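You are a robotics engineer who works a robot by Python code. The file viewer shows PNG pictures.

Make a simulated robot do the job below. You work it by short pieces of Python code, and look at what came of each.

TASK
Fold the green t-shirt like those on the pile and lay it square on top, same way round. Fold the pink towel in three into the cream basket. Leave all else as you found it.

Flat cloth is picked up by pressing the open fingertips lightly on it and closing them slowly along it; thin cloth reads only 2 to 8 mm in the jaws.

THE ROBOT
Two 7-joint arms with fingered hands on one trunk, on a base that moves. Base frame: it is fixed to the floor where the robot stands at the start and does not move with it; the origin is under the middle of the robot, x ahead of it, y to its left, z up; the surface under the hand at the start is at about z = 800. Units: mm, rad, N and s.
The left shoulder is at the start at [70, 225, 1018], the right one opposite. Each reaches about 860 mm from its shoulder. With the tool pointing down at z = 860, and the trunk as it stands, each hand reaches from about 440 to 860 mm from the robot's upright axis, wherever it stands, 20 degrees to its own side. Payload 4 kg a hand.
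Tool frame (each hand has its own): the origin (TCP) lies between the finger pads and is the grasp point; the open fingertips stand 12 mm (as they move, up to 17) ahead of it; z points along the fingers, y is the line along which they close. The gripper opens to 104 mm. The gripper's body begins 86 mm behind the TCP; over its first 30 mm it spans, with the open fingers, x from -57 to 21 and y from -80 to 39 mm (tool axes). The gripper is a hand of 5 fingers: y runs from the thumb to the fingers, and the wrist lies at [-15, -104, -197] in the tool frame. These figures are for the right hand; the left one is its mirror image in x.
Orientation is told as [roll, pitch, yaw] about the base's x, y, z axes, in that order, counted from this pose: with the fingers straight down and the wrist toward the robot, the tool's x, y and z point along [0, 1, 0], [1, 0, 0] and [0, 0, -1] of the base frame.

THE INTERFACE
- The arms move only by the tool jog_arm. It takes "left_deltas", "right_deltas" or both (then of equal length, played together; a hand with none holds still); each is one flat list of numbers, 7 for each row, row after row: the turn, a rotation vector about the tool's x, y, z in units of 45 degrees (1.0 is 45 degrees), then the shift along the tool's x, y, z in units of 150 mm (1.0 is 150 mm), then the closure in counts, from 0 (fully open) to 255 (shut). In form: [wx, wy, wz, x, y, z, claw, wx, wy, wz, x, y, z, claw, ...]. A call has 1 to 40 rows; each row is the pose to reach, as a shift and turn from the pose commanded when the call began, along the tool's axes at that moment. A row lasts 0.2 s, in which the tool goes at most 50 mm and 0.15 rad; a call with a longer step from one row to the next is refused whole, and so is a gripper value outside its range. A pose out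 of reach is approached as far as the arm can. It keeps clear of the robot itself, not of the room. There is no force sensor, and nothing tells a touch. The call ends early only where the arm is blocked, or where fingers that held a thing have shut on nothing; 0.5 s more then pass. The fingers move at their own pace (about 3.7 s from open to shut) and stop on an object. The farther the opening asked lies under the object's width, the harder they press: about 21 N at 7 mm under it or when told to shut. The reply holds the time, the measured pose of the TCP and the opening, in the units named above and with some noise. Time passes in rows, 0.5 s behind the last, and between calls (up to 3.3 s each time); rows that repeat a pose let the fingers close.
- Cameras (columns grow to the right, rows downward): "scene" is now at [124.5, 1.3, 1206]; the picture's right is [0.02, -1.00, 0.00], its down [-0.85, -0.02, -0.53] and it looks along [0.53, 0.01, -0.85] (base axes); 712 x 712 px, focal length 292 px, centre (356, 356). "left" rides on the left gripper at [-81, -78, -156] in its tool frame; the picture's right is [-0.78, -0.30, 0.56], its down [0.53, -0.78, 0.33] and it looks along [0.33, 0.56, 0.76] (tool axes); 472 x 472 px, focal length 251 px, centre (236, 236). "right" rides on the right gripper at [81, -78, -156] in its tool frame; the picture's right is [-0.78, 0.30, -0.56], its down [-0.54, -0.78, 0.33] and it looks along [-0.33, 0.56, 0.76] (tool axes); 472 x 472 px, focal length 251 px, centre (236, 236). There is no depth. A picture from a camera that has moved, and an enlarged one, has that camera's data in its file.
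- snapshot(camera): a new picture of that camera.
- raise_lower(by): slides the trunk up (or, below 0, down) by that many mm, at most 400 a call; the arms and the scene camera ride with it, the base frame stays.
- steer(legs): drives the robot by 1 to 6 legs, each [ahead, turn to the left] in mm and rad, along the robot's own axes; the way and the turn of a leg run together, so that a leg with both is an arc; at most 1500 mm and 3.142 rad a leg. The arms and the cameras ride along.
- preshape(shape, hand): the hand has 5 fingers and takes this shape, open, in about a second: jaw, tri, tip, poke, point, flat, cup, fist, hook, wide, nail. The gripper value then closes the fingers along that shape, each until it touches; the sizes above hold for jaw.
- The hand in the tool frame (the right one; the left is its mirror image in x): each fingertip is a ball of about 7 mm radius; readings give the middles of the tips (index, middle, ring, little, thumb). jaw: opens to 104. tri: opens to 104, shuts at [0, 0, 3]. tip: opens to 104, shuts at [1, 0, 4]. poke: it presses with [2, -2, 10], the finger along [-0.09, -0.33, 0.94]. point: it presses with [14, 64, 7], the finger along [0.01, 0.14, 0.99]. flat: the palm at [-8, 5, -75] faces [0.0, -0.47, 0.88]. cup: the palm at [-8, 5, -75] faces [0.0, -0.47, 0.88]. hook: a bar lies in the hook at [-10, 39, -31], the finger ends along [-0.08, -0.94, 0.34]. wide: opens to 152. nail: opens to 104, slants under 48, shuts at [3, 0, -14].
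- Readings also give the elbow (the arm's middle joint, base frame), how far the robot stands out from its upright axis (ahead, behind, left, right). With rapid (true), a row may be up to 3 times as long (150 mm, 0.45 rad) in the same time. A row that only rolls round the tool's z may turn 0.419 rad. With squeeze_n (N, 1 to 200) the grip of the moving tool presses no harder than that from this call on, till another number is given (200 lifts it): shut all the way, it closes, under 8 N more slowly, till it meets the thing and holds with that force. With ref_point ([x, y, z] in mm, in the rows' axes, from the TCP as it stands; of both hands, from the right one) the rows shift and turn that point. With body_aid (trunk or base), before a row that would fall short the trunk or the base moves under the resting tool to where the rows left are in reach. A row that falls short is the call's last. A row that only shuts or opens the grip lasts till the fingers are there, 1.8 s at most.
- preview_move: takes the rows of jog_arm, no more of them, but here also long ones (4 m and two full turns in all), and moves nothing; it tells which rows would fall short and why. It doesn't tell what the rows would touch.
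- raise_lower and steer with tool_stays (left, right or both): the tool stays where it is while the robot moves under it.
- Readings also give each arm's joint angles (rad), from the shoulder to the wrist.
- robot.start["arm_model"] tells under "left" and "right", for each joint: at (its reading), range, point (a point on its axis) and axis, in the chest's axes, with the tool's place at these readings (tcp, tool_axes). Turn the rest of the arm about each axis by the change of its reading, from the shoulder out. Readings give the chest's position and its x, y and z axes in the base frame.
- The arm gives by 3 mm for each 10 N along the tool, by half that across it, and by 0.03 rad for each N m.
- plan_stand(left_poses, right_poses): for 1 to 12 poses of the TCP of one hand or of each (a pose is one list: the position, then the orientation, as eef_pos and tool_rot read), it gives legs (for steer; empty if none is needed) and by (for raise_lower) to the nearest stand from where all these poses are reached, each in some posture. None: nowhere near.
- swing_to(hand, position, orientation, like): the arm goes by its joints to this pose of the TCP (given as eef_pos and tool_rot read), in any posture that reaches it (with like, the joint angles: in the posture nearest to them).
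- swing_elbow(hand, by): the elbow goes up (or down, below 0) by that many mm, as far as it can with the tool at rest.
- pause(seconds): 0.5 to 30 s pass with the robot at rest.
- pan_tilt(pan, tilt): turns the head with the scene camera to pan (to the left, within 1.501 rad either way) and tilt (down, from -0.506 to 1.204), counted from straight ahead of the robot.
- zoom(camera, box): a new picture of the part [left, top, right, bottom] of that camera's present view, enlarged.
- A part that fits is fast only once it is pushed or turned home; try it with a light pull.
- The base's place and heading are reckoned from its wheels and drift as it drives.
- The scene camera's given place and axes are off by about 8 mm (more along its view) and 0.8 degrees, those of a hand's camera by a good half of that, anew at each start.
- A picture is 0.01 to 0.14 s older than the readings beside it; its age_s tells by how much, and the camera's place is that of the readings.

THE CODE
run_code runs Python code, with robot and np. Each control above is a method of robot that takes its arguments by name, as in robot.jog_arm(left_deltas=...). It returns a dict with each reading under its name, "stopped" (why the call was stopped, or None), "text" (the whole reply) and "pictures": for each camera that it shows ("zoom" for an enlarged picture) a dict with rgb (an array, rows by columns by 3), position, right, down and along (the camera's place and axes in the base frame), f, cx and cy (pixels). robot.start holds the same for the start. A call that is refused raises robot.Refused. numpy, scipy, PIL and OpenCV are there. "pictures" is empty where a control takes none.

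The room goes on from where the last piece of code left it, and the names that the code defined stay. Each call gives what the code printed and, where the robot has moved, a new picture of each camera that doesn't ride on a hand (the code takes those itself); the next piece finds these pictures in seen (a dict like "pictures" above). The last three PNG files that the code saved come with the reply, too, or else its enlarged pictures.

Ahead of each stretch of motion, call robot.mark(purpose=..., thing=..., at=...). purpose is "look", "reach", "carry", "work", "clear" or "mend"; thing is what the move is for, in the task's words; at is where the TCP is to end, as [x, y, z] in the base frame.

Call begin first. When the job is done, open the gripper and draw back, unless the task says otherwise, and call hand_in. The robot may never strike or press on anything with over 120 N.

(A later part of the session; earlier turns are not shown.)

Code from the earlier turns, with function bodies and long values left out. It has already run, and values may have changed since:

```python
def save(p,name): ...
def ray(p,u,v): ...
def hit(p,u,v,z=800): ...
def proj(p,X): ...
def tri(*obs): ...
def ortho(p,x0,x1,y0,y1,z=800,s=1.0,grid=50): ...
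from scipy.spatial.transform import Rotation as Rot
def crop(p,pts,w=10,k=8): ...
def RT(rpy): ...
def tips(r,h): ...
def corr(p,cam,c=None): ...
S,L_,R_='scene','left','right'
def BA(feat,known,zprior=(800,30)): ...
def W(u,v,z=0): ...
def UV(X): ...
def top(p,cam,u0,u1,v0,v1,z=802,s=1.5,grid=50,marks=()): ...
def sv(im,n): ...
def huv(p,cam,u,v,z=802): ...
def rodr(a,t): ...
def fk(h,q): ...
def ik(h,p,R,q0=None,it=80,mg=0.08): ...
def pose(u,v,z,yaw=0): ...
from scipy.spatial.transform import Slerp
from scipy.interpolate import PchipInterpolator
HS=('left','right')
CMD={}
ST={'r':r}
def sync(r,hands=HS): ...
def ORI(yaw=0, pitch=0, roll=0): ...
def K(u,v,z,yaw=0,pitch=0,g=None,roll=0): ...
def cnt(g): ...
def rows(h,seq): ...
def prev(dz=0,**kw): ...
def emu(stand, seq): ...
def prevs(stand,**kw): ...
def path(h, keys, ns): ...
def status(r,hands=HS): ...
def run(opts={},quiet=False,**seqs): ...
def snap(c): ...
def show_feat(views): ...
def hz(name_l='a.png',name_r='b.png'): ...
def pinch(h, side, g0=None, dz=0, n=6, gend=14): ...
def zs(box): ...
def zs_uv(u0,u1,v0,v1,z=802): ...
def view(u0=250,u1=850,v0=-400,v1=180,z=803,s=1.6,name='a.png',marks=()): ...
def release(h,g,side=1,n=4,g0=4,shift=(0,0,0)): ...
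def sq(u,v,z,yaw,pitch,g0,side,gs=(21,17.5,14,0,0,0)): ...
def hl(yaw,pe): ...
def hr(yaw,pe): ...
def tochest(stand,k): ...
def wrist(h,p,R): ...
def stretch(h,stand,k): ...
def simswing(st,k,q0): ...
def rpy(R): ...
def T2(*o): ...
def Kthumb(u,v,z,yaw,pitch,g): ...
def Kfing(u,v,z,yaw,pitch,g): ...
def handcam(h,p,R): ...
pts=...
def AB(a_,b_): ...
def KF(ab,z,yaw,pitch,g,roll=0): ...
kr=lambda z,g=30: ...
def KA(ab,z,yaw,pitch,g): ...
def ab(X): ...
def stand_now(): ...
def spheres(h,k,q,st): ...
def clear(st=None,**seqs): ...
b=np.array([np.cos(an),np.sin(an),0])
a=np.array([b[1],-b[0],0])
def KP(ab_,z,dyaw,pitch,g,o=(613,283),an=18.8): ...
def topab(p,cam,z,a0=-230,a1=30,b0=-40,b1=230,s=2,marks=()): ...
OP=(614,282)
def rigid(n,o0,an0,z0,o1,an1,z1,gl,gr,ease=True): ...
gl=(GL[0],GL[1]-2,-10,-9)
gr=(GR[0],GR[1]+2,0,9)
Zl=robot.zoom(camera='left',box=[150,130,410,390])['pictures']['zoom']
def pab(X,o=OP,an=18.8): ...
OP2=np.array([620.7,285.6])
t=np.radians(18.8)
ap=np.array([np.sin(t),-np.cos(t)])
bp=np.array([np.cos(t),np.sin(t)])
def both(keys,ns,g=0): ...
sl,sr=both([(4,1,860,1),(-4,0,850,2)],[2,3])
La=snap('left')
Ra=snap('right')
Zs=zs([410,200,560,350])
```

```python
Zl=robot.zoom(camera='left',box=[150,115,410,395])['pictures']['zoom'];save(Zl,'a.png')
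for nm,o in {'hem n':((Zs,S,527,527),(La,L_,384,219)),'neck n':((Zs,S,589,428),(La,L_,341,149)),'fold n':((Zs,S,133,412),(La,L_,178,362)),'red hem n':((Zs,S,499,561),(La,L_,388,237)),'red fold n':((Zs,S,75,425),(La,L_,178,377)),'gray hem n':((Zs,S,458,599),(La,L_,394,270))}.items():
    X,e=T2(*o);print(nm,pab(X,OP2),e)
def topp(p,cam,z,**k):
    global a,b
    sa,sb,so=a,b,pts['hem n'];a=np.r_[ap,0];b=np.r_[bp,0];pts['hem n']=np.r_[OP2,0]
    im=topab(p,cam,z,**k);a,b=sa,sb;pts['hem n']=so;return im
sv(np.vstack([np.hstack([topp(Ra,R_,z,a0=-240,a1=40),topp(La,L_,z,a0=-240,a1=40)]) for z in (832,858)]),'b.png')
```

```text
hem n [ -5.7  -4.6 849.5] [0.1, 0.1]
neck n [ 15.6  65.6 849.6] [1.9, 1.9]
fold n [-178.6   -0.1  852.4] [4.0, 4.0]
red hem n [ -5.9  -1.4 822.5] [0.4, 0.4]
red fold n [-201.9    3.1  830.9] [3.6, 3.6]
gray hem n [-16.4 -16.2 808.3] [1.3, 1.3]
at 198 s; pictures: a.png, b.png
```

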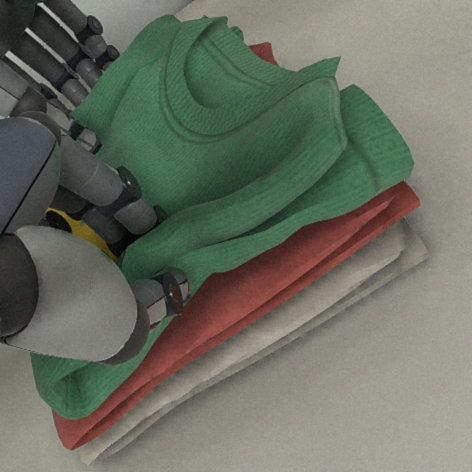

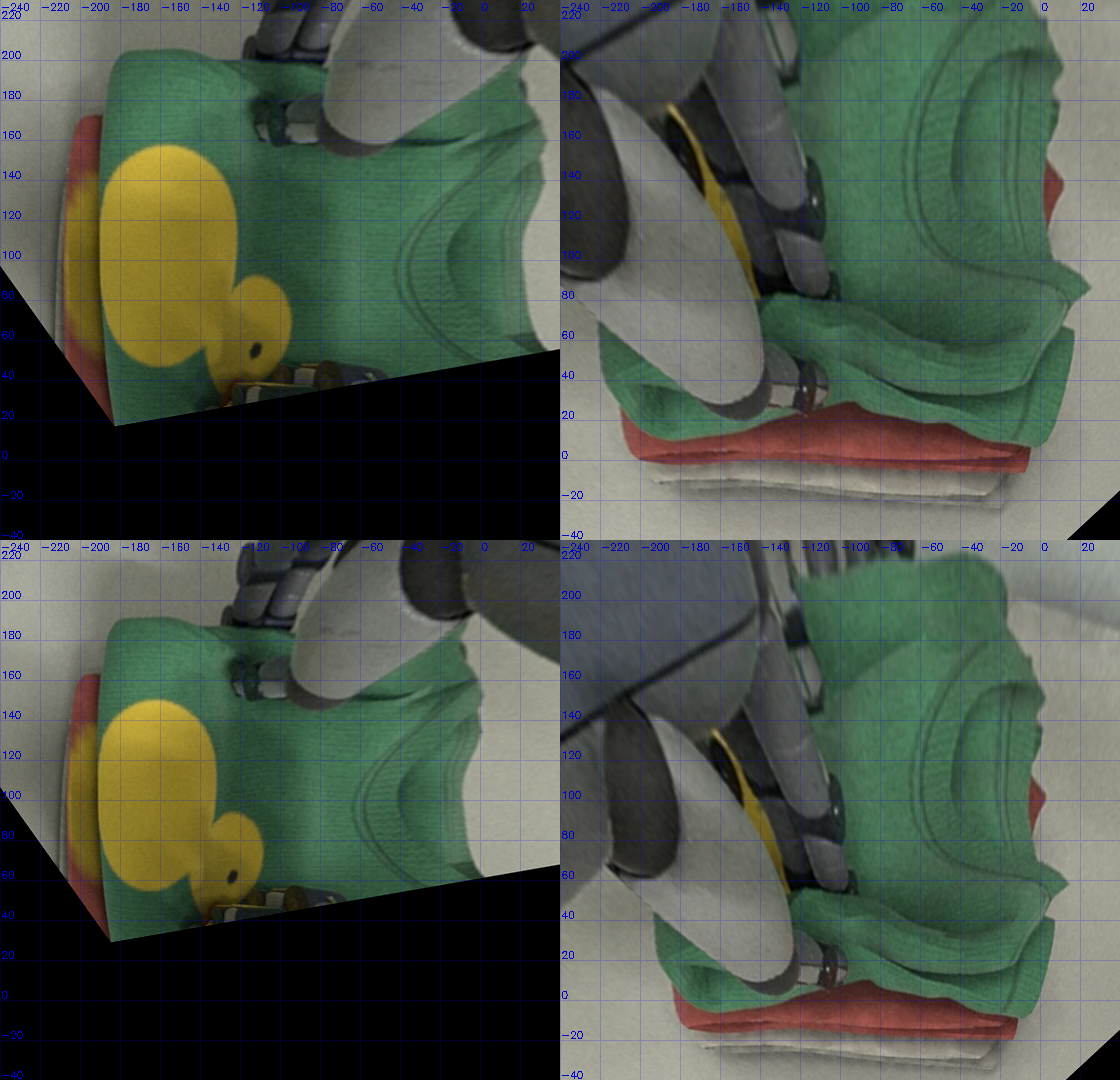

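```python
sl,sr=both([(-5,-1,861,2),(-11,-6,861,2),(-12,-7,858,2)],[2,2,1])
r=run(left=sl,right=sr)
robot.mark(purpose='clear',thing='green t-shirt on the pile',at=[float(x) for x in KP((gl[0]-12,-20),900,0,0,0,OP2)[0]])
def rel(h,g,side,n=5,up=2):
    p,R,_=CMD[h];y=R[:,1].copy();y[2]=0;y/=np.linalg.norm(y)
    return [[p-side*y*(g-8)/2*i/n+[0,0,up*i/n],R,g] for i in range(1,n+1)]
r=run(left=rel('left',32,1),right=rel('right',32,-1))
Zl=robot.zoom(camera='left',box=[150,100,430,395])['pictures']['zoom'];save(Zl,'a.png');Ra=snap('right');save(Ra,'b.png');Zs=zs([410,200,560,350]);save(Zs,'c.png')
```

```text
left uvz [597.8 401.2 861.6] err [-1.8 -0.9  3.6] rot err deg [ 0.3 -0.2  0.1] gap 5.5
   tips [612.3 399.2 859.4] [608.8 413.5 859.8] [599.4 430.6 861.5] [594.1 399.2 860.4] q [1.35, -0.06, -1.58, 1.37, 0.63, -1.13, 1.16]
right uvz [729.6 454.7 859.9] err [-2.1 -1.8  1.9] rot err deg [ 0.3 -0.1 -0. ] gap 5.1
   tips [738.3 463.  854.7] [741.6 447.6 853.4] [743.4 430.5 858.9] [725.8 453.5 859.7] q [1.48, 0.51, -1.58, 1.1, 1.12, -1.18, 0.97]
left uvz [586.2 399.1 862.2] err [-1.6 -1.2  2.2] rot err deg [ 0.3 -0.1  0.1] gap 34.0
   tips [610.6 396.5 862.2] [608.4 413.9 862.2] [605.6 430.4 866.3] [562.9 394.9 856.4] q [1.35, -0.03, -1.58, 1.43, 0.62, -1.16, 1.19]
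right uvz [740.4 459.  862.1] err [-2.7 -1.4  2.1] rot err deg [ 0.3 -0.1 -0. ] gap 35.0
   tips [759.8 471.7 854.1] [764.7 456.  854.7] [772.3 441.2 858.6] [716.4 451.4 862.8] q [1.48, 0.48, -1.57, 1.03, 1.13, -1.17, 0.92]
at 205 s; pictures: scene, a.png, b.png, c.png
```

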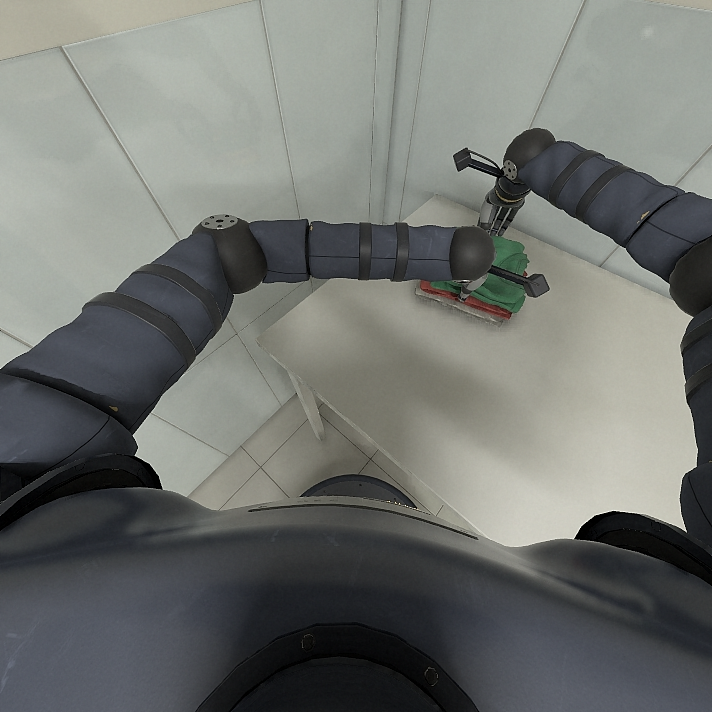

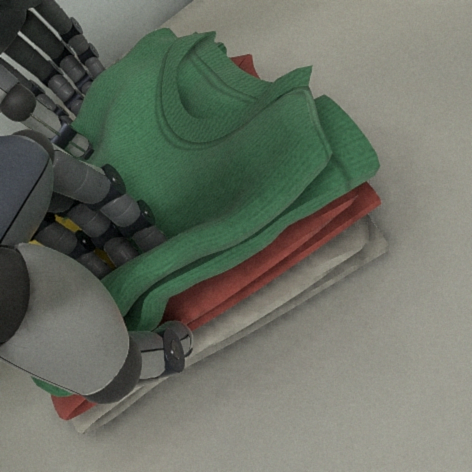

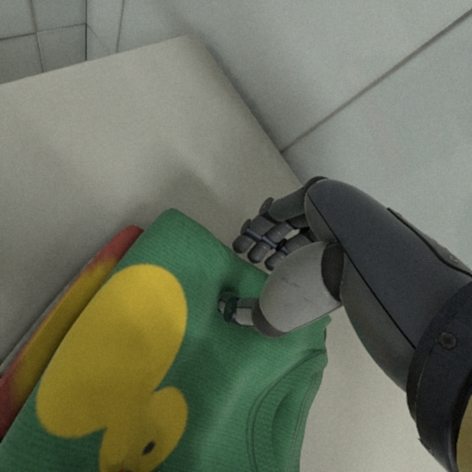

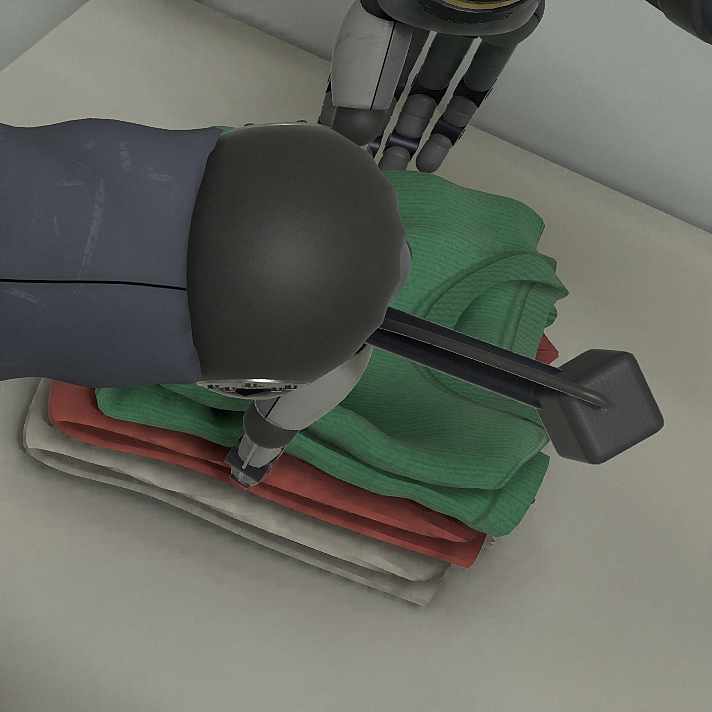

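```python
sl=path('left',[KP((gl[0]-12,-12),868,-10,-6,34,OP2),KP((gl[0]-12,-40),895,-6,-3,34,OP2),K(440,500,950,28,0,34)],[2,2,6])
sr=path('right',[KP((gr[0]-12,192),870,0,6,34,OP2),KP((gr[0]-5,198),915,2,3,34,OP2),K(640,230,965,28,0,34)],[2,2,8]) ;sl+=[sl[-1]]*2
clear(left=sl,right=sr);r=run(left=sl,right=sr)
Zs=zs([405,215,545,345]);save(Zs,'c.png');Ra=snap('right');save(Ra,'b.png');La=snap('left');save(La,'a.png')
```

```text
clearance [44, 44, 47, 51, 62, 80, 102, 107, 121, 115, 100, 102] worst (44, 8, 12) lowest body 873 max u 834
Traceback (most recent call last):
  File "code102", line 4, in <module>
    clear(left=sl,right=sr);r=run(left=sl,right=sr)
                              ~~~^^^^^^^^^^^^^^^^^^
  File "code12", line 22, in run
    r=robot.jog_arm(**a,**opts)
Refused: row 11 steps farther than a row can; nothing moved
at 205 s; pictures: scene
```

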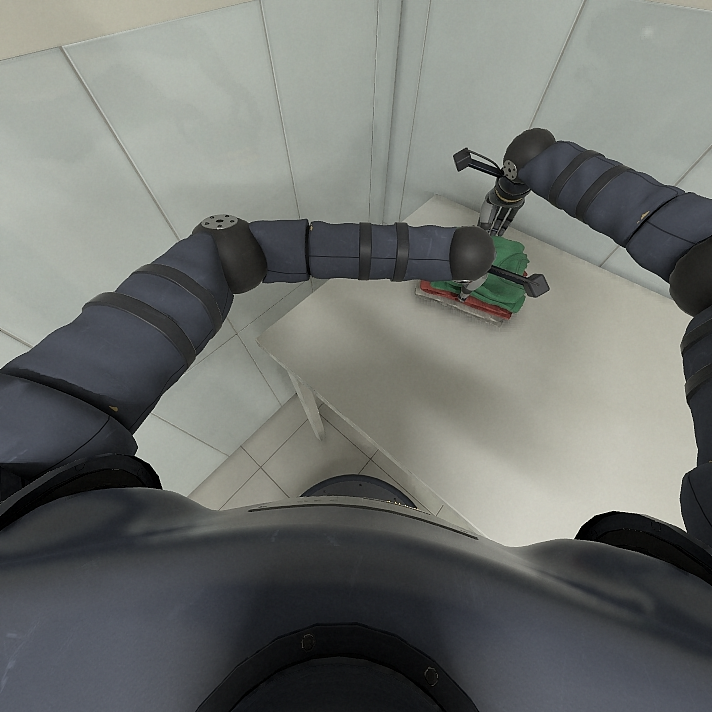

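```python
def steps(h,s):
    ks=[CMD[h]]+s
    return max(np.linalg.norm(k2[0]-k1[0]) for k1,k2 in zip(ks,ks[1:])),max(Rot.from_matrix(k1[1].T@k2[1]).magnitude() for k1,k2 in zip(ks,ks[1:]))
sl=path('left',[KP((gl[0]-12,-12),868,-10,-6,34,OP2),KP((gl[0]-12,-40),895,-6,-3,34,OP2),K(420,520,950,28,0,34)],[2,2,10])
sr=path('right',[KP((gr[0]-12,192),870,0,6,34,OP2),KP((gr[0]-5,198),915,2,3,34,OP2),K(620,220,965,28,0,34)],[2,2,10])
print(steps('left',sl),steps('right',sr))
r=run(left=sl,right=sr)
Zs=zs([405,215,545,345]);save(Zs,'c.png');Ra=snap('right');save(Ra,'b.png');La=snap('left');save(La,'a.png')
```

```text
(np.float64(29.377504721964613), 0.043630040832167725) (np.float64(50.25263730555376), 0.03146326454588244)
Traceback (most recent call last):
  File "code103", line 8, in <module>
    r=run(left=sl,right=sr)
  File "code12", line 22, in run
    r=robot.jog_arm(**a,**opts)
Refused: row 14 steps farther than a row can; nothing moved
at 205 s; pictures: scene
```

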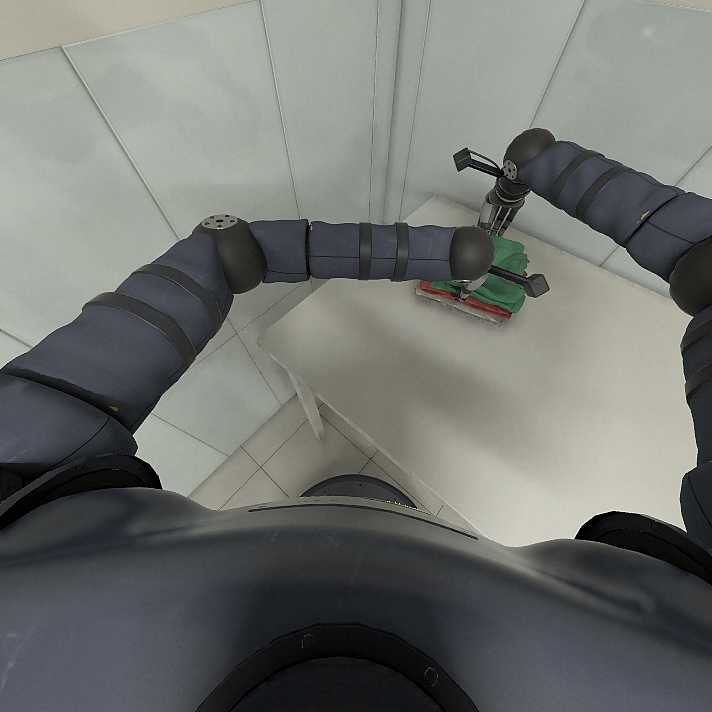

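```python
from scipy.interpolate import CubicHermiteSpline
def path(h,keys,ns):
    ks=[CMD[h]]+[list(k) for k in keys]
    for i in range(1,len(ks)):
        if ks[i][2] is None: ks[i][2]=ks[i-1][2]
    t=np.r_[0,np.cumsum(ns)];tt=np.arange(1,t[-1]+1);P=np.array([k[0] for k in ks])
    D=PchipInterpolator(t,P).derivative()(t);D[0]=.5*(P[1]-P[0])/ns[0];D[-1]=.3*(P[-1]-P[-2])/ns[-1]
    pp=CubicHermiteSpline(t,P,D)(tt);RR=Slerp(t,Rot.from_matrix([k[1] for k in ks]))(tt).as_matrix();gg=np.interp(tt,t,[k[2] for k in ks])
    return [[a_,b_,c_] for a_,b_,c_ in zip(pp,RR,gg)]
sl=path('left',[KP((gl[0]-12,-12),868,-10,-6,34,OP2),KP((gl[0]-12,-40),895,-6,-3,34,OP2),K(420,520,950,28,0,34)],[2,2,10])
sr=path('right',[KP((gr[0]-12,192),870,0,6,34,OP2),KP((gr[0]-5,198),915,2,3,34,OP2),K(620,220,965,28,0,34)],[2,2,10])
print(steps('left',sl),steps('right',sr))
r=run(left=sl,right=sr)
Zs=zs([405,215,545,345]);save(Zs,'c.png');Ra=snap('right');save(Ra,'b.png');La=snap('left');save(La,'a.png')
```

```text
(np.float64(24.476813695786177), 0.043630040832167725) (np.float64(40.24795358636318), 0.03146326454588244)
left uvz [417.9 518.  952. ] err [-2.1 -2.   2. ] rot err deg [ 0.  -0.2  0.2] gap 35.4
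   tips [441.9 523.9 947.8] [434.7 539.7 948.4] [426.2 554.1 952.1] [396.1 506.3 949.4] q [1.48, 0.43, -1.4, 2.05, 0.91, -1.65, 1.42]
right uvz [617.4 218.4 965.9] err [-2.6 -1.6  0.9] rot err deg [ 0.2 -0.1  0.1] gap 35.6
   tips [635.4 234.  962.5] [643.8 219.8 961.8] [651.7 206.3 965.3] [595.1 207.2 962.7] q [1.64, 1.43, -1.52, 2.18, 1.14, -1.25, 0.93]
at 208 s; pictures: scene, c.png, b.png, a.png
```

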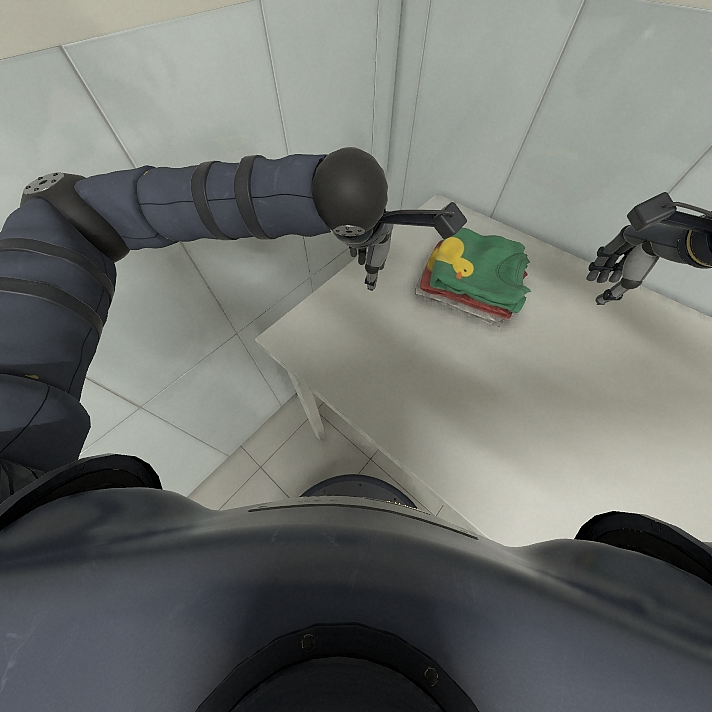

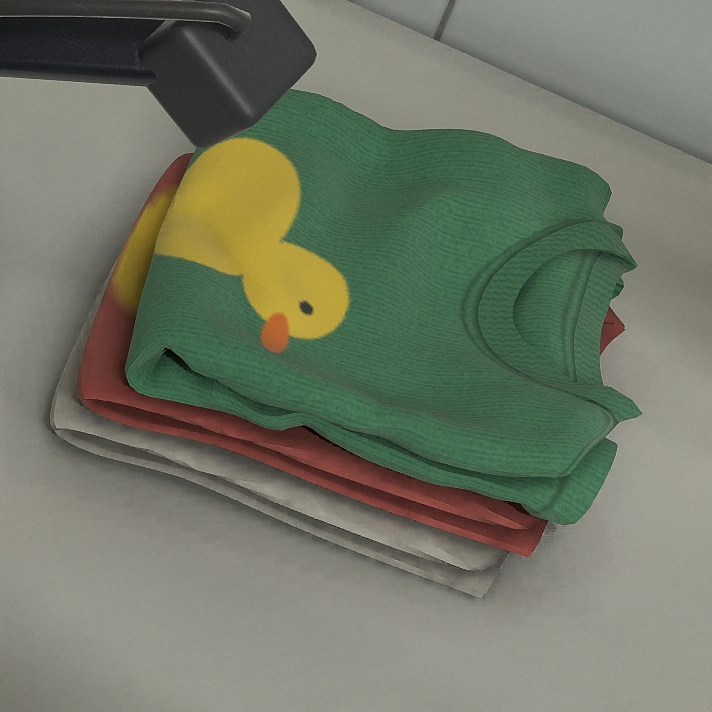

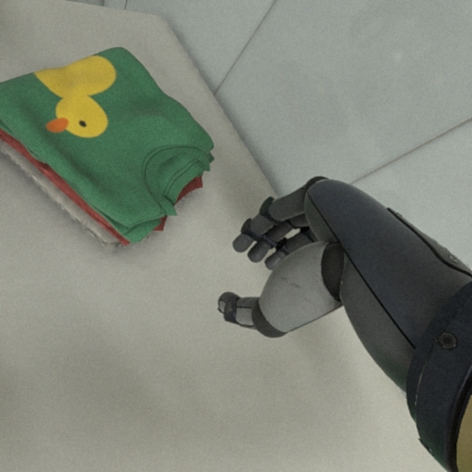

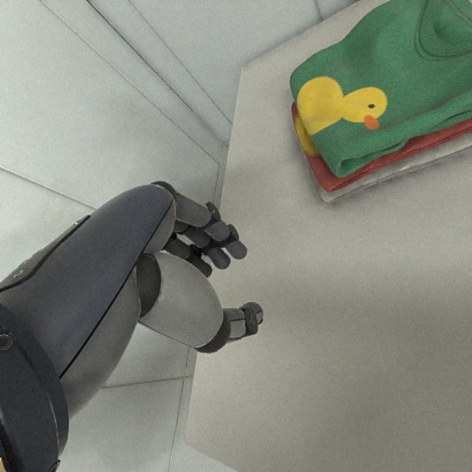

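```python
Zr=robot.zoom(camera='right',box=[0,35,235,270])['pictures']['zoom'];save(Zr,'a.png')
Zl=robot.zoom(camera='left',box=[262,0,472,210])['pictures']['zoom'];save(Zl,'b.png')
for nm,o in {'g neck n':((Zs,S,642,413),(Ra,R_,176,215)),'g neck f':((Zs,S,637,266),(Ra,R_,210,171)),'g hem n':((Zs,S,572,523),(Ra,R_,135,244)),'g sh f':((Zs,S,608,185),(Ra,R_,212,143)),'g fold f':((Zs,S,292,90),(Ra,R_,120,47),(La,L_,291,78)),
 'g fold n':((Zs,S,130,386),(La,L_,337,176)),'g eye':((Zs,S,306,307),(La,L_,371,106),(Ra,R_,82,123)),'r neck f':((Zs,S,625,327),(Ra,R_,202,187)),'r hem n':((Zs,S,529,556),(Ra,R_,124,245)),'r fold n':((Zs,S,80,398),(La,L_,328,191)),'r fold f':((Zs,S,186,154),(La,L_,293,104))}.items():
    X,e=T2(*o);print(nm,pab(X,OP2),X,e)
```

```text
g neck n [  1.7  44.2 862.1] [663.1 298.2 862.1] [0.0, 0.0]
g neck f [ -3.4 149.  848.9] [760.7 336.8 848.9] [0.0, 0.0]
g hem n [-10.9  -7.1 844.1] [610.5 293.6 844.1] [0.9, 0.9]
g sh f [-27.4 172.6 868. ] [775.3 367.2 868. ] [0.6, 0.6]
g fold f [-182.4  163.5  879.1] [716.7 511.  879.1] [11.8, 1.1, 11.9]
g fold n [-194.9   13.1  830.5] [570.3 474.4 830.5] [0.2, 0.2]
g eye [-135.2   54.1  861.7] [628.4 431.  861.7] [0.8, 0.7, 0.1]
r neck f [  3.5 134.8 827.3] [749.5 325.7 827.3] [0.3, 0.3]
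r hem n [-18.5  -7.8 821.5] [607.4 300.6 821.5] [0.5, 0.5]
r fold n [-212.3    1.   827.7] [553.2 486.9 827.7] [0.9, 0.9]
r fold f [-206.4  143.5  852.2] [690.  527.3 852.2] [0.6, 0.6]
at 208 s; pictures: a.png, b.png
```

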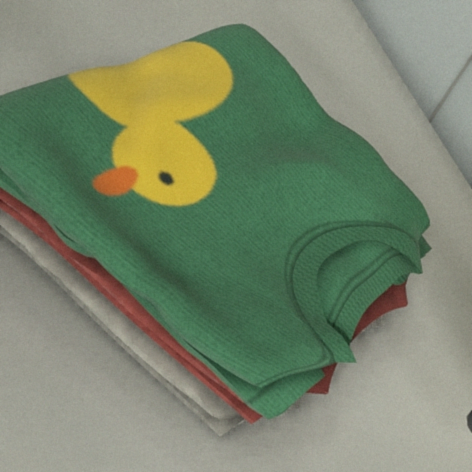

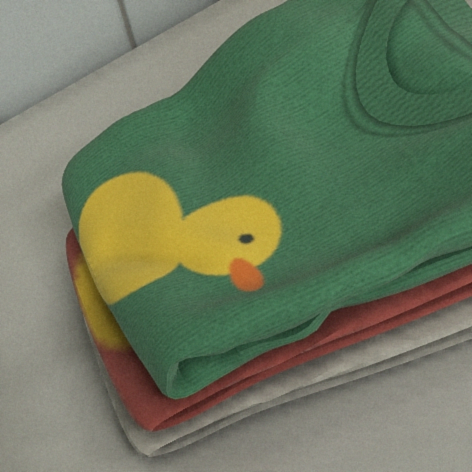

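```python
p=robot.snapshot(camera='scene')
print(p['text'])
from PIL import Image
Image.fromarray(p['pictures']['scene']['rgb']).save('s.png')
```

```text
taken
at 208 s; pictures: s.png
```

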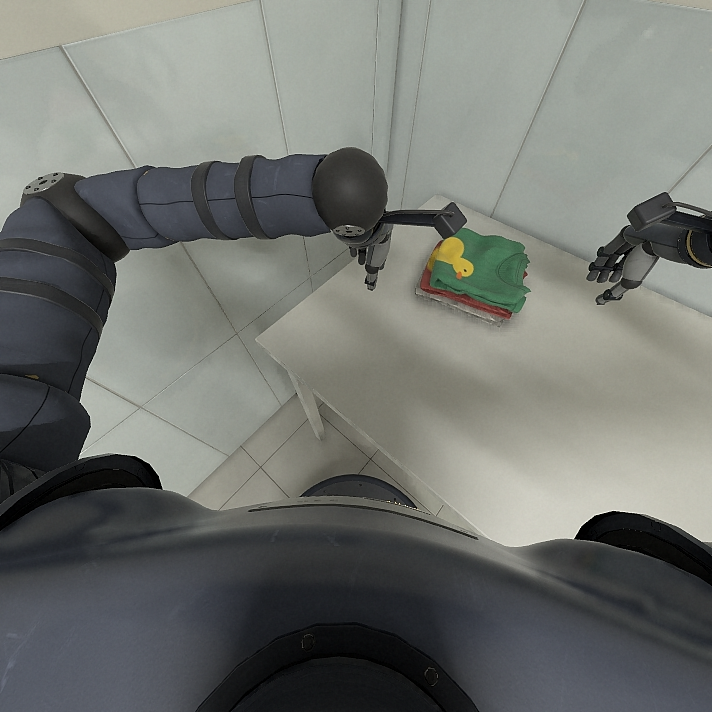

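```python
r=ST['r']
print(r['text'])
print(stand_now())
for h in HS: print(h,'elbow',UV(np.array(r[h+'_elbow'])) if h+'_elbow' in r else [k for k in r.keys()])
print(robot.start['arm_model']['right'])
```

```text
time_s: 208.5
left_eef_pos: [251.4, 616.2, 952.0]
left_tool_rot: [-0.002, -0.003, 0.784]
left_finger_gap: 35.4
left_shape: jaw
left_fingertips: [[-6.1, 24.0, 4.3], [11.2, 25.1, 3.7], [27.9, 24.4, -0.1], [43.4, 26.7, -11.8], [0.0, -24.7, 2.5]]
left_joint angles: [1.48, 0.428, -1.401, 2.047, 0.906, -1.648, 1.419]
left_elbow: [-79.0, 738.0, 1102.0]
right_eef_pos: [528.6, 386.6, 965.9]
right_tool_rot: [0.002, -0.004, 0.782]
right_finger_gap: 35.6
right_shape: jaw
right_fingertips: [[5.3, 23.2, 3.5], [-11.2, 23.9, 4.2], [-26.8, 24.6, 0.6], [-42.3, 27.1, -11.7], [0.6, -25.0, 3.1]]
right_joint angles: [1.642, 1.429, -1.518, 2.176, 1.145, -1.25, 0.927]
right_elbow: [469.0, -8.0, 1132.0]
left joints allow a turn about the tool's z of: [4.014, -2.269]
right joints allow a turn about the tool's z of: [2.269, -3.665]
trunk travel left (down, up): [-622.0, 318.0]
robot x, y, heading: [-46.6, 229.7, 0.898]
stands out: [550.0, 270.0, 410.0, 620.0]
chest position: [-44.9, 228.5, 1126.2]
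chest axes: [[0.6236, 0.7817, -0.0004], [-0.7817, 0.6236, 0.0001], [0.0003, 0.0003, 1.0]]
head pan, tilt: [0.098, 1.051]
(np.float64(21.372183149687153), np.float64(233.4028272909654), np.float64(34.75161000274793), 1126.2)
left elbow [ 136.4  729.6 1102. ]
right elbow [ 446.9 -142.4 1132. ]
{'at': [1.70327, 0.78662, -1.16344, 1.92527, -1.89613, 1.71514, -2.10068], 'range': [[-1.15192, 2.96706], [-0.40143, 2.56563], [-2.56563, 2.56563], [0.03491, 2.51327], [-2.86234, 2.86234], [-2.00713, 2.00713], [-3.00197, 3.00197]], 'point': [[69.8, -155.0, 0.1], [69.8, -225.0, 0.1], [139.1, -295.1, 9.3], [312.7, -445.7, 40.5], [360.9, -369.8, 86.9], [426.7, -189.8, 174.7], [459.8, -189.8, 130.8]], 'axis': [[0.0, -1.0, 0.0], [0.1322, 0.0, -0.9912], [0.7, -0.708, 0.0934], [-0.3995, -0.2799, 0.873], [0.3121, 0.8538, 0.4166], [-0.689, 0.5053, -0.5195], [0.6024, 0.0009, -0.7982]], 'slides': [False, False, False, False, False, False, False], 'tcp': [531.2, -174.6, -22.5], 'tool_axes': [[-0.0006, 1.0, 0.0006], [1.0, 0.0006, 0.0007], [0.0007, 0.0006, -1.0]]}
at 208 s; pictures: none, as the robot has not moved
```

```python
def reach(st,kl,kr):
    out=[]
    for h,k in (('left',kl),('right',kr)):
        q,e=ik(h,*tochest(st,k),np.array(ST['r'][h+'_joint angles']),it=200,mg=0.03)
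        out.append((h[0],round(e,1),int(stretch(h,st,k)),np.round(q,2).tolist()))
    return out
for su in (-45,-20,0,15):
  for cz in (1126,1170,1200,1240):
    st=(su,-560,0,cz)
    n=reach(st,K(298,-438,810,0,5,24),K(290,-665,810,0,5,24))
    f=reach(st,K(765,-460,810,0,0,24),K(757,-690,810,0,0,24))
    print(st,'near',[x[1:3] for x in n],'far',[x[1:3] for x in f])
st=(-10,-560,0,1200)
print(reach(st,K(298,-438,810,0,5,24),K(290,-665,810,0,5,24)))
print(prevs(st,left=[K(400,-438,900,0,5,24),K(298,-438,810,0,5,24)],right=[K(400,-665,900,0,5,24),K(290,-665,810,0,5,24)]))
for su in (-30,-45,-60):
  print(su,prevs((su,-560,0,1200),left=[K(400,-438,900,0,5,24),K(298,-438,810,0,5,24)],right=[K(400,-665,900,0,5,24),K(290,-665,810,0,5,24)]))
```

```text
(-45, -560, 0, 1126) near [(np.float64(10.4), 234), (np.float64(9.8), 234)] far [(np.float64(20.7), 656), (np.float64(2.2), 644)]
(-45, -560, 0, 1170) near [(np.float64(0.1), 257), (np.float64(0.0), 258)] far [(np.float64(34.1), 665), (np.float64(17.6), 653)]
(-45, -560, 0, 1200) near [(np.float64(0.2), 276), (np.float64(0.0), 277)] far [(np.float64(46.1), 673), (np.float64(29.3), 661)]
(-45, -560, 0, 1240) near [(np.float64(0.0), 305), (np.float64(0.2), 305)] far [(np.float64(64.6), 686), (np.float64(49.3), 674)]
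(-20, -560, 0, 1126) near [(np.float64(28.0), 214), (np.float64(26.3), 216)] far [(np.float64(0.0), 632), (np.float64(0.1), 619)]
(-20, -560, 0, 1170) near [(np.float64(5.0), 240), (np.float64(3.6), 241)] far [(np.float64(0.5), 641), (np.float64(0.0), 629)]
(-20, -560, 0, 1200) near [(np.float64(0.0), 260), (np.float64(0.1), 262)] far [(np.float64(8.7), 650), (np.float64(0.1), 638)]
(-20, -560, 0, 1240) near [(np.float64(0.1), 290), (np.float64(0.4), 291)] far [(np.float64(29.7), 663), (np.float64(22.8), 651)]
(0, -560, 0, 1126) near [(np.float64(41.3), 200), (np.float64(38.7), 202)] far [(np.float64(0.4), 612), (np.float64(0.1), 600)]
(0, -560, 0, 1170) near [(np.float64(17.3), 227), (np.float64(15.0), 229)] far [(np.float64(0.2), 622), (np.float64(0.0), 610)]
(0, -560, 0, 1200) near [(np.float64(0.0), 248), (np.float64(0.1), 250)] far [(np.float64(0.1), 631), (np.float64(0.1), 619)]
(0, -560, 0, 1240) near [(np.float64(0.2), 279), (np.float64(0.0), 281)] far [(np.float64(2.9), 644), (np.float64(0.1), 632)]
(15, -560, 0, 1126) near [(np.float64(50.7), 189), (np.float64(47.3), 193)] far [(np.float64(0.1), 598), (np.float64(0.0), 585)]
(15, -560, 0, 1170) near [(np.float64(25.9), 218), (np.float64(22.9), 221)] far [(np.float64(0.3), 608), (np.float64(0.1), 596)]
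(15, -560, 0, 1200) near [(np.float64(4.9), 240), (np.float64(2.4), 243)] far [(np.float64(0.1), 617), (np.float64(0.3), 605)]
(15, -560, 0, 1240) near [(np.float64(0.3), 272), (np.float64(0.0), 274)] far [(np.float64(0.1), 631), (np.float64(0.1), 619)]
[('l', np.float64(0.0), 254, [1.0, 0.76, -1.89, 2.45, 0.21, -1.61, 1.81]), ('r', np.float64(0.1), 256, [1.03, 0.67, -1.94, 2.45, 0.23, -1.67, 1.89])]
every row is in reach
-30 every row is in reach
-45 every row is in reach
-60 every row is in reach
at 208 s; pictures: scene
```

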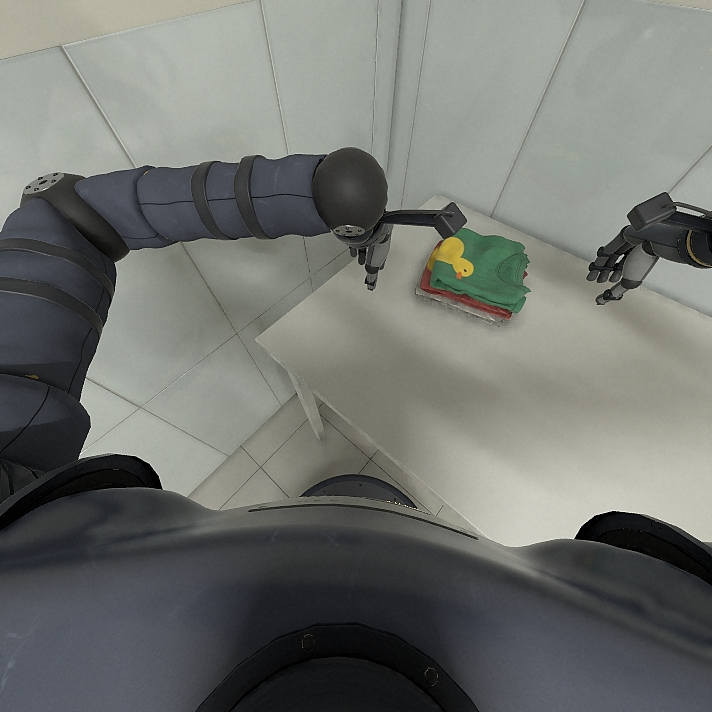

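```python
cands=[]
for n,v in list(globals().items()):
    if isinstance(v,dict) and 'rgb' in v and 'along' in v and np.asarray(v['rgb']).shape[0]>600 and v['f']<300:
        a=UV(np.array(v['along']));cands.append((np.degrees(np.arctan2(a[1],a[0])),n,UV(np.array(v['position'])).round()))
cands.sort(key=lambda x:x[0]);print(cands[:6])
save(robot.start['pictures']['scene'],'a.png')
save(globals()[cands[0][1]],'b.png')
```

```text
[(np.float64(-56.73504350963033), 'P2', array([  96.,  -88., 1224.])), (np.float64(-15.67968284483861), 's', array([ 120.,  -35., 1206.])), (np.float64(-15.67968284483861), 'P0', array([ 120.,  -35., 1206.])), (np.float64(-11.074328539733708), 'P4', array([ 118.,  -28., 1383.])), (np.float64(-11.050238913886876), 'P3', array([ 119.,  -28., 1383.])), (np.float64(26.386779901569483), 'P1', array([ 127.,   25., 1224.]))]
at 208 s; pictures: a.png, b.png
```

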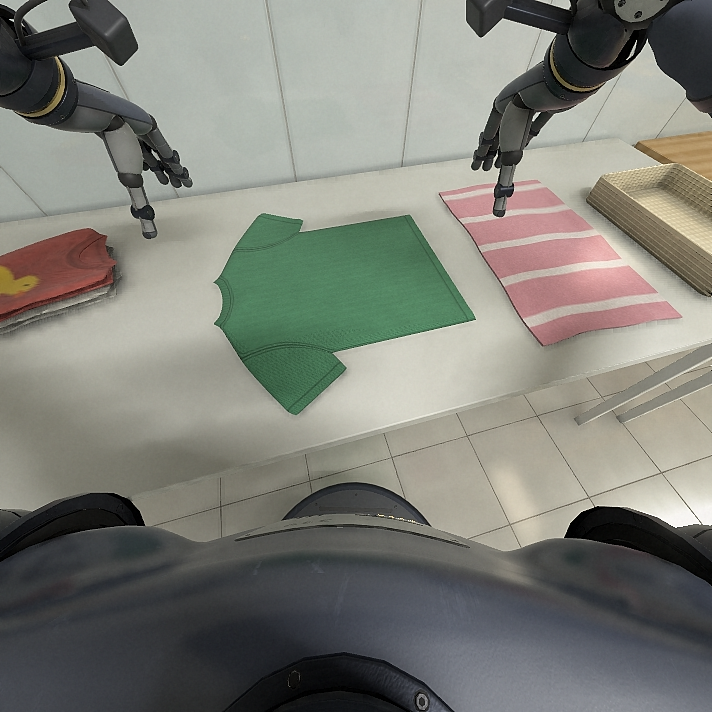

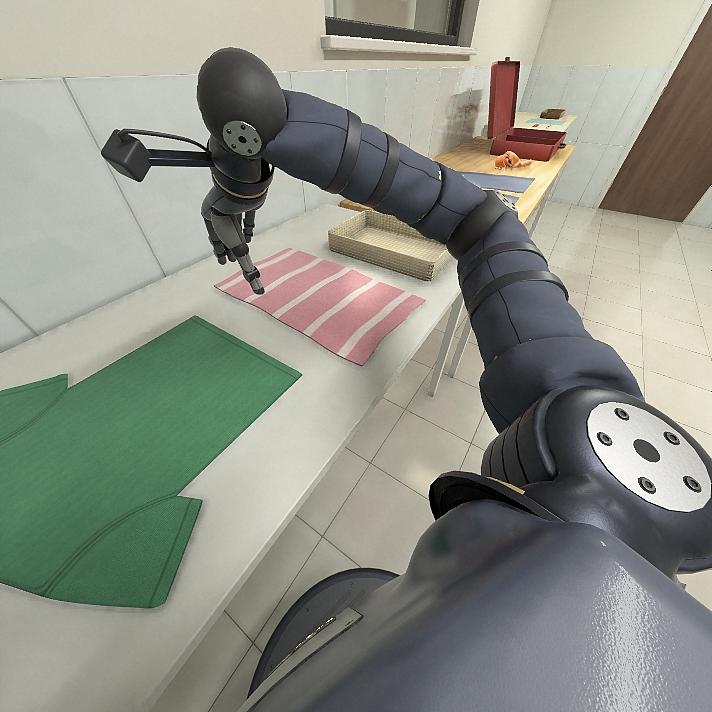

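```python
robot.mark(purpose='reach',thing='pink towel',at=[float(x) for x in W(295,-550,900)])
r=robot.raise_lower(by=75);sync(r)
st=stand_now();print(st)
a=np.radians(90-st[2]);R=150/a
u1=st[0]-R*(1-np.sin(np.radians(st[2])));v1=st[1]-R*np.cos(np.radians(st[2]))
r3=-15-u1
legs=[[-150,float(a)],[float(-562-r3-v1),0.],[float(r3*np.pi/2),float(-np.pi/2)]]
print(legs)
r=robot.steer(legs=legs);sync(r)
print(r['stopped'],stand_now());status(r)
```

```text
(np.float64(21.372183149687153), np.float64(233.4028272909654), np.float64(34.75161000274793), 1199.8)
[[-150, 0.9642663118779495], [-698.1059649582742, 0.0], [47.93279291879351, -1.5707963267948966]]
None (np.float64(-19.613937703682353), np.float64(-548.3936026685177), np.float64(1.5773536646732633), 1199.8)
left uvz [ 466.9 -522.9 1026.9] err [0. 0. 0.] rot err deg [0. 0. 0.] gap 35.4
   tips [ 490.3 -531.1 1022.6] [ 492.9 -513.9 1023.3] [ 493.6 -497.2 1027.1] [ 442.3 -520.8 1024.4] q [1.48, 0.43, -1.4, 2.05, 0.91, -1.65, 1.42]
right uvz [ 471.2 -883.2 1041. ] err [0. 0. 0.] rot err deg [0. 0. 0.] gap 35.6
   tips [ 494.7 -879.9 1037.6] [ 494.  -896.4 1036.8] [ 493.4 -912.  1040.4] [ 446.3 -880.5 1037.9] q [1.68, 1.43, -1.55, 2.17, 1.15, -1.25, 0.93]
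at 220 s; pictures: scene
```

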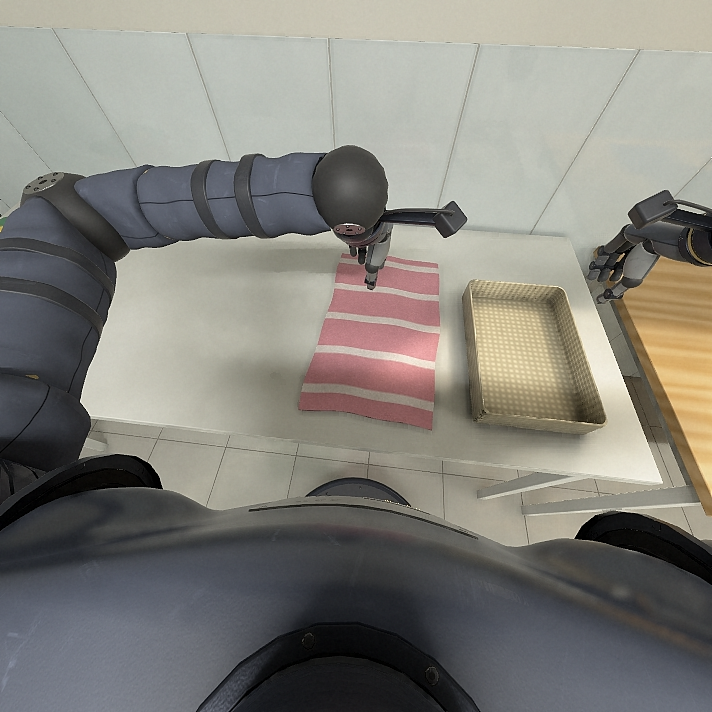

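```python
TS=zs([280,220,660,600]);TS0=snap('scene')
sv(top(TS,S,200,850,-1120,-370,z=803,s=1.3),'a.png')
TL=snap('left');TR=snap('right')
save(TL,'b.png');save(TR,'c.png')
```

```text
at 220 s; pictures: a.png, b.png, c.png
```

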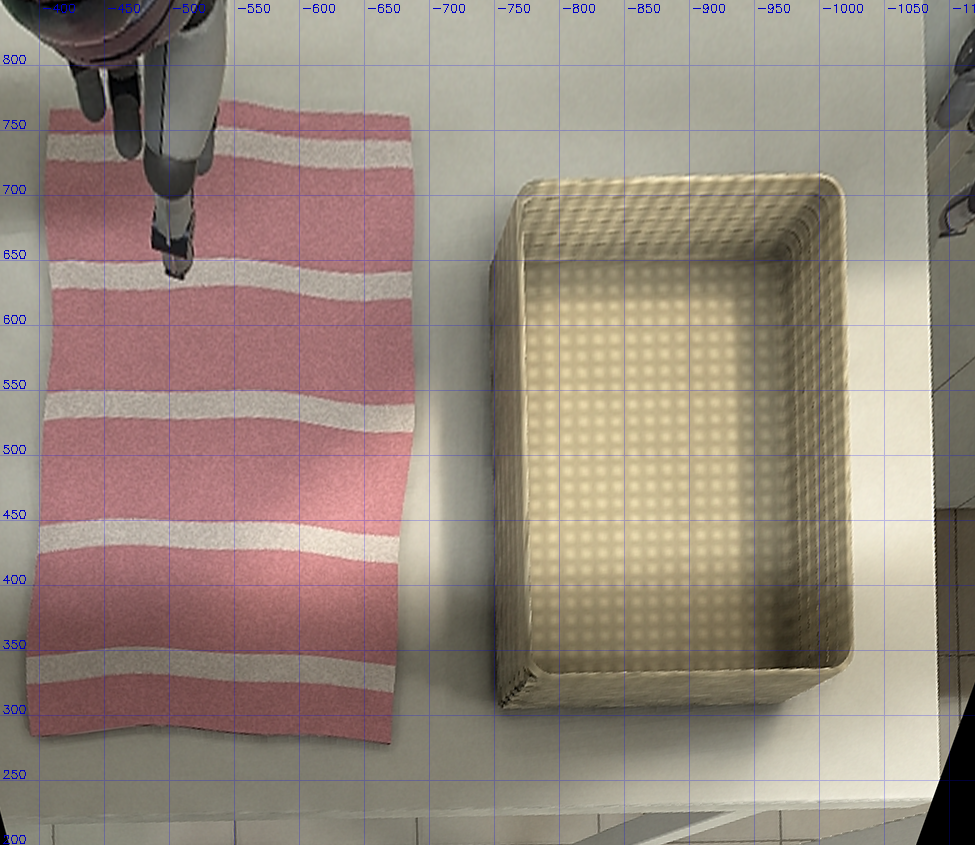

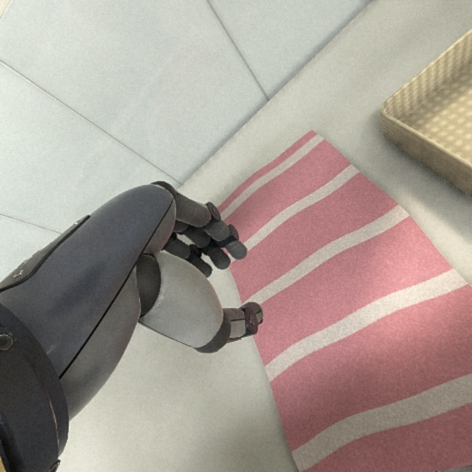

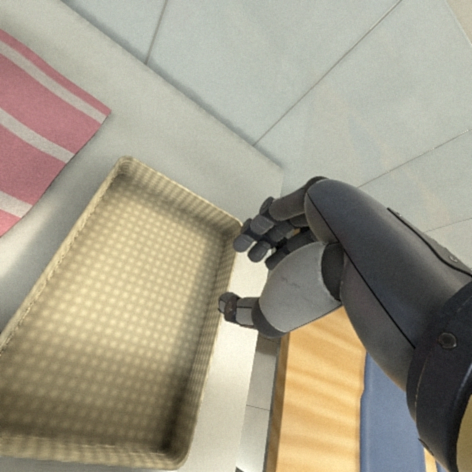

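```python
ims=[]
for z in (850,860):
    ims.append(np.hstack([top(TS,S,280,700,-1010,-720,z=z,s=1.2),top(TR,R_,280,700,-1010,-720,z=z,s=1.2),top(TL,L_,280,700,-1010,-720,z=z,s=1.2)]))
sv(np.vstack(ims),'a.png')
z=804
sv(np.hstack([top(TS,S,260,800,-1010,-620,z=z,s=1.1),top(TR,R_,260,800,-1010,-620,z=z,s=1.1),top(TL,L_,260,800,-1010,-620,z=z,s=1.1)]),'b.png')
save(zs([270,370,450,450]),'c.png')
```

```text
at 220 s; pictures: a.png, b.png, c.png
```

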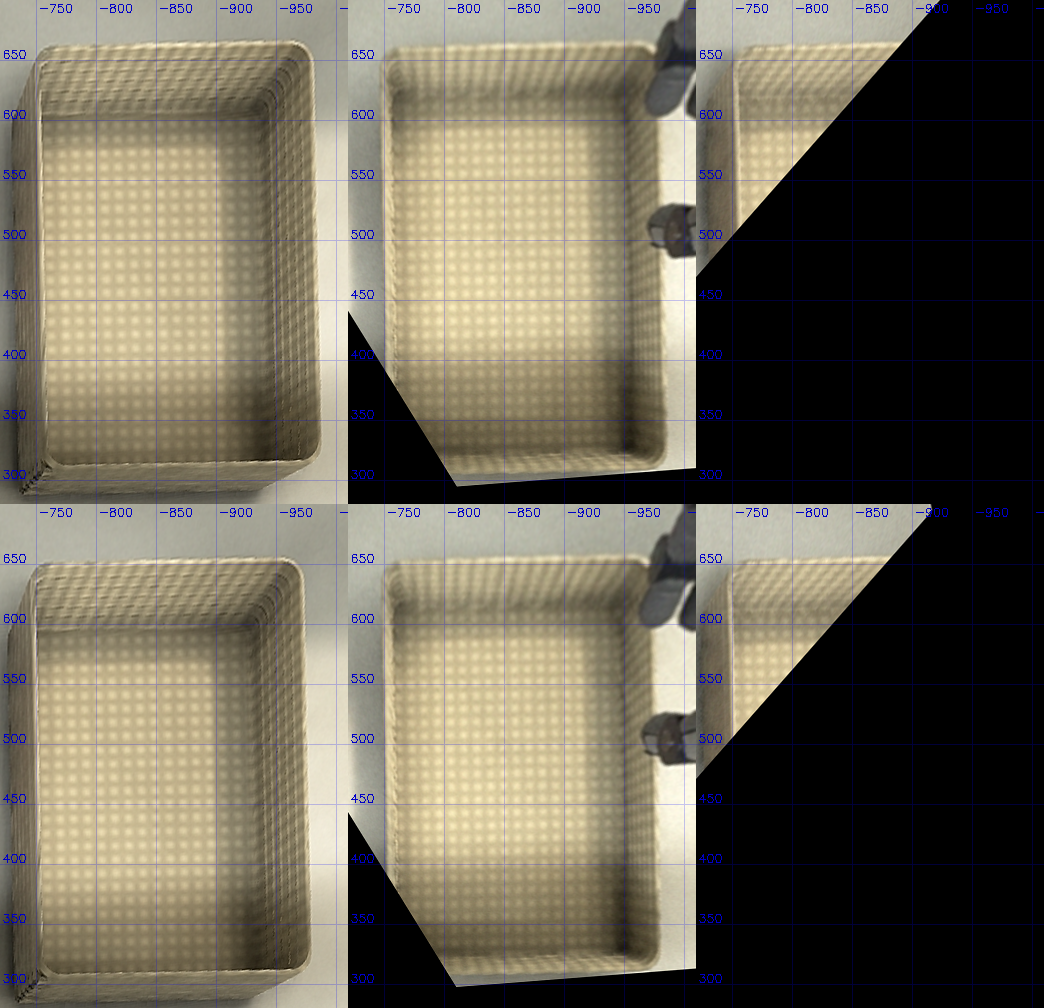

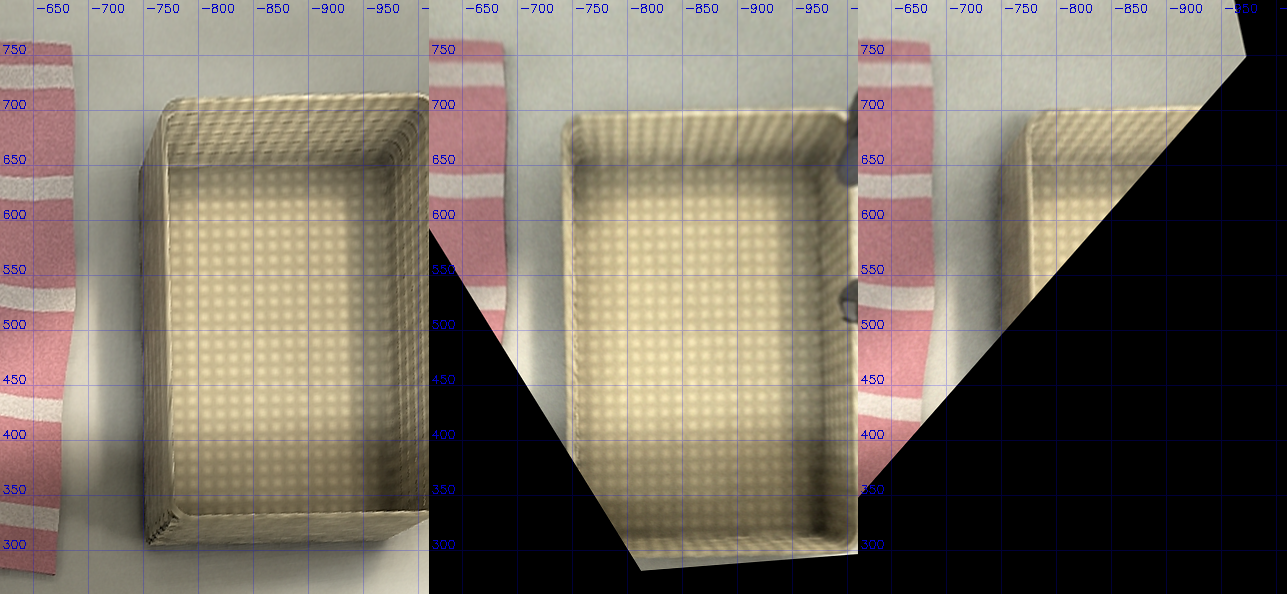

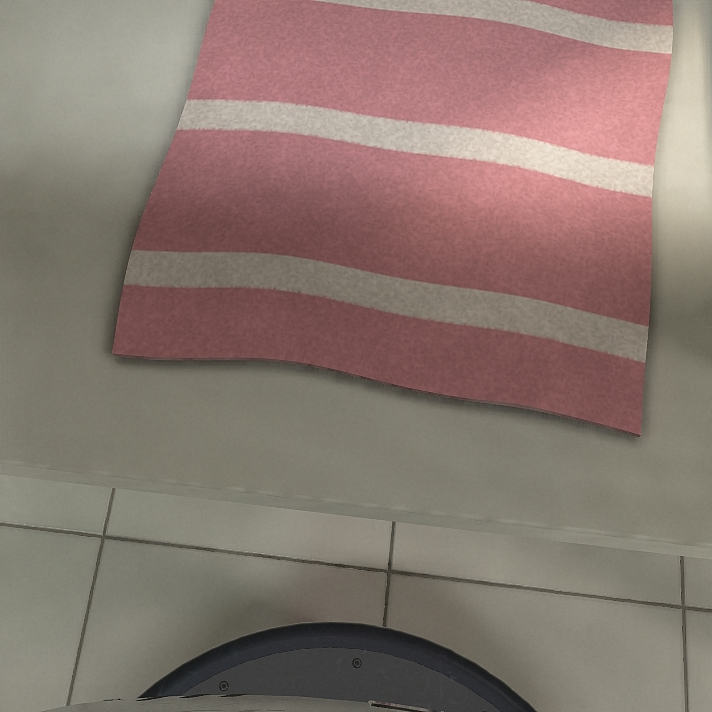

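```python
print(CMD['left'][2],CMD['right'][2],stand_now())
EL=(285.,-415.);ER=(279.,-647.);G0=26.
def nearK(E,z,pitch=-5,g=G0,yaw=-2): # finger tip centres 28 mm inside the edge; z is the TCP height
    return K(E[0]+28-(g/2+7),E[1],z,yaw,pitch,g)
sl=path('left',[K(345,-435,920,-2,0,G0),nearK(EL,845),nearK(EL,810)],[5,4,4])
sr=path('right',[K(360,-715,945,-2,0,G0),nearK(ER,845),nearK(ER,810)],[5,4,4])
print(steps('left',sl),steps('right',sr));clear(left=sl,right=sr);print(prev(left=sl,right=sr))
sv(top(TS,S,250,350,-700,-370,z=803,s=3,marks=[EL,ER]),'a.png')
```

```text
34.0 34.0 (np.float64(-19.613937703682353), np.float64(-548.3936026685177), np.float64(1.5773536646732633), 1199.8)
(np.float64(43.91168221178739), 0.021816615649929122) (np.float64(52.124705635768706), 0.021816615649929122)
clearance [113, 98, 81, 63, 47, 29, 12, -1, -5, -5, -5, -5, -5] worst (-5, 8, 8) lowest body 823 max u 511
left hand would fall short: row 6, 7, 8, 9, 10, 11 (row 6: joint 4 at its end (1 is at the shoulder); short by 29.0 mm and 0.017 rad; another posture of the arm reaches the last pose; with body_aid the robot looks for a place from which the rows are in reach)
right hand would fall short: row 4, 5, 6, 7, 8, 9, 10, 11, 12, 13 (row 4: joint 4 at its end (1 is at the shoulder); short by 26.0 mm and 0.0 rad; another posture of the arm reaches the last pose; with body_aid the robot looks for a place from which the rows are in reach)
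left fingertips at the last pose, as now bent (base frame): [[425.0, -313.0, 808.0], [422.0, -296.0, 808.0], [416.0, -280.0, 812.0], [414.0, -265.0, 824.0], [376.0, -319.0, 804.0]]
right fingertips at the last pose, as now bent (base frame): [[483.0, -525.0, 808.0], [487.0, -541.0, 808.0], [492.0, -557.0, 812.0], [497.0, -571.0, 824.0], [437.0, -543.0, 805.0]]
at 220 s; pictures: scene, a.png
```

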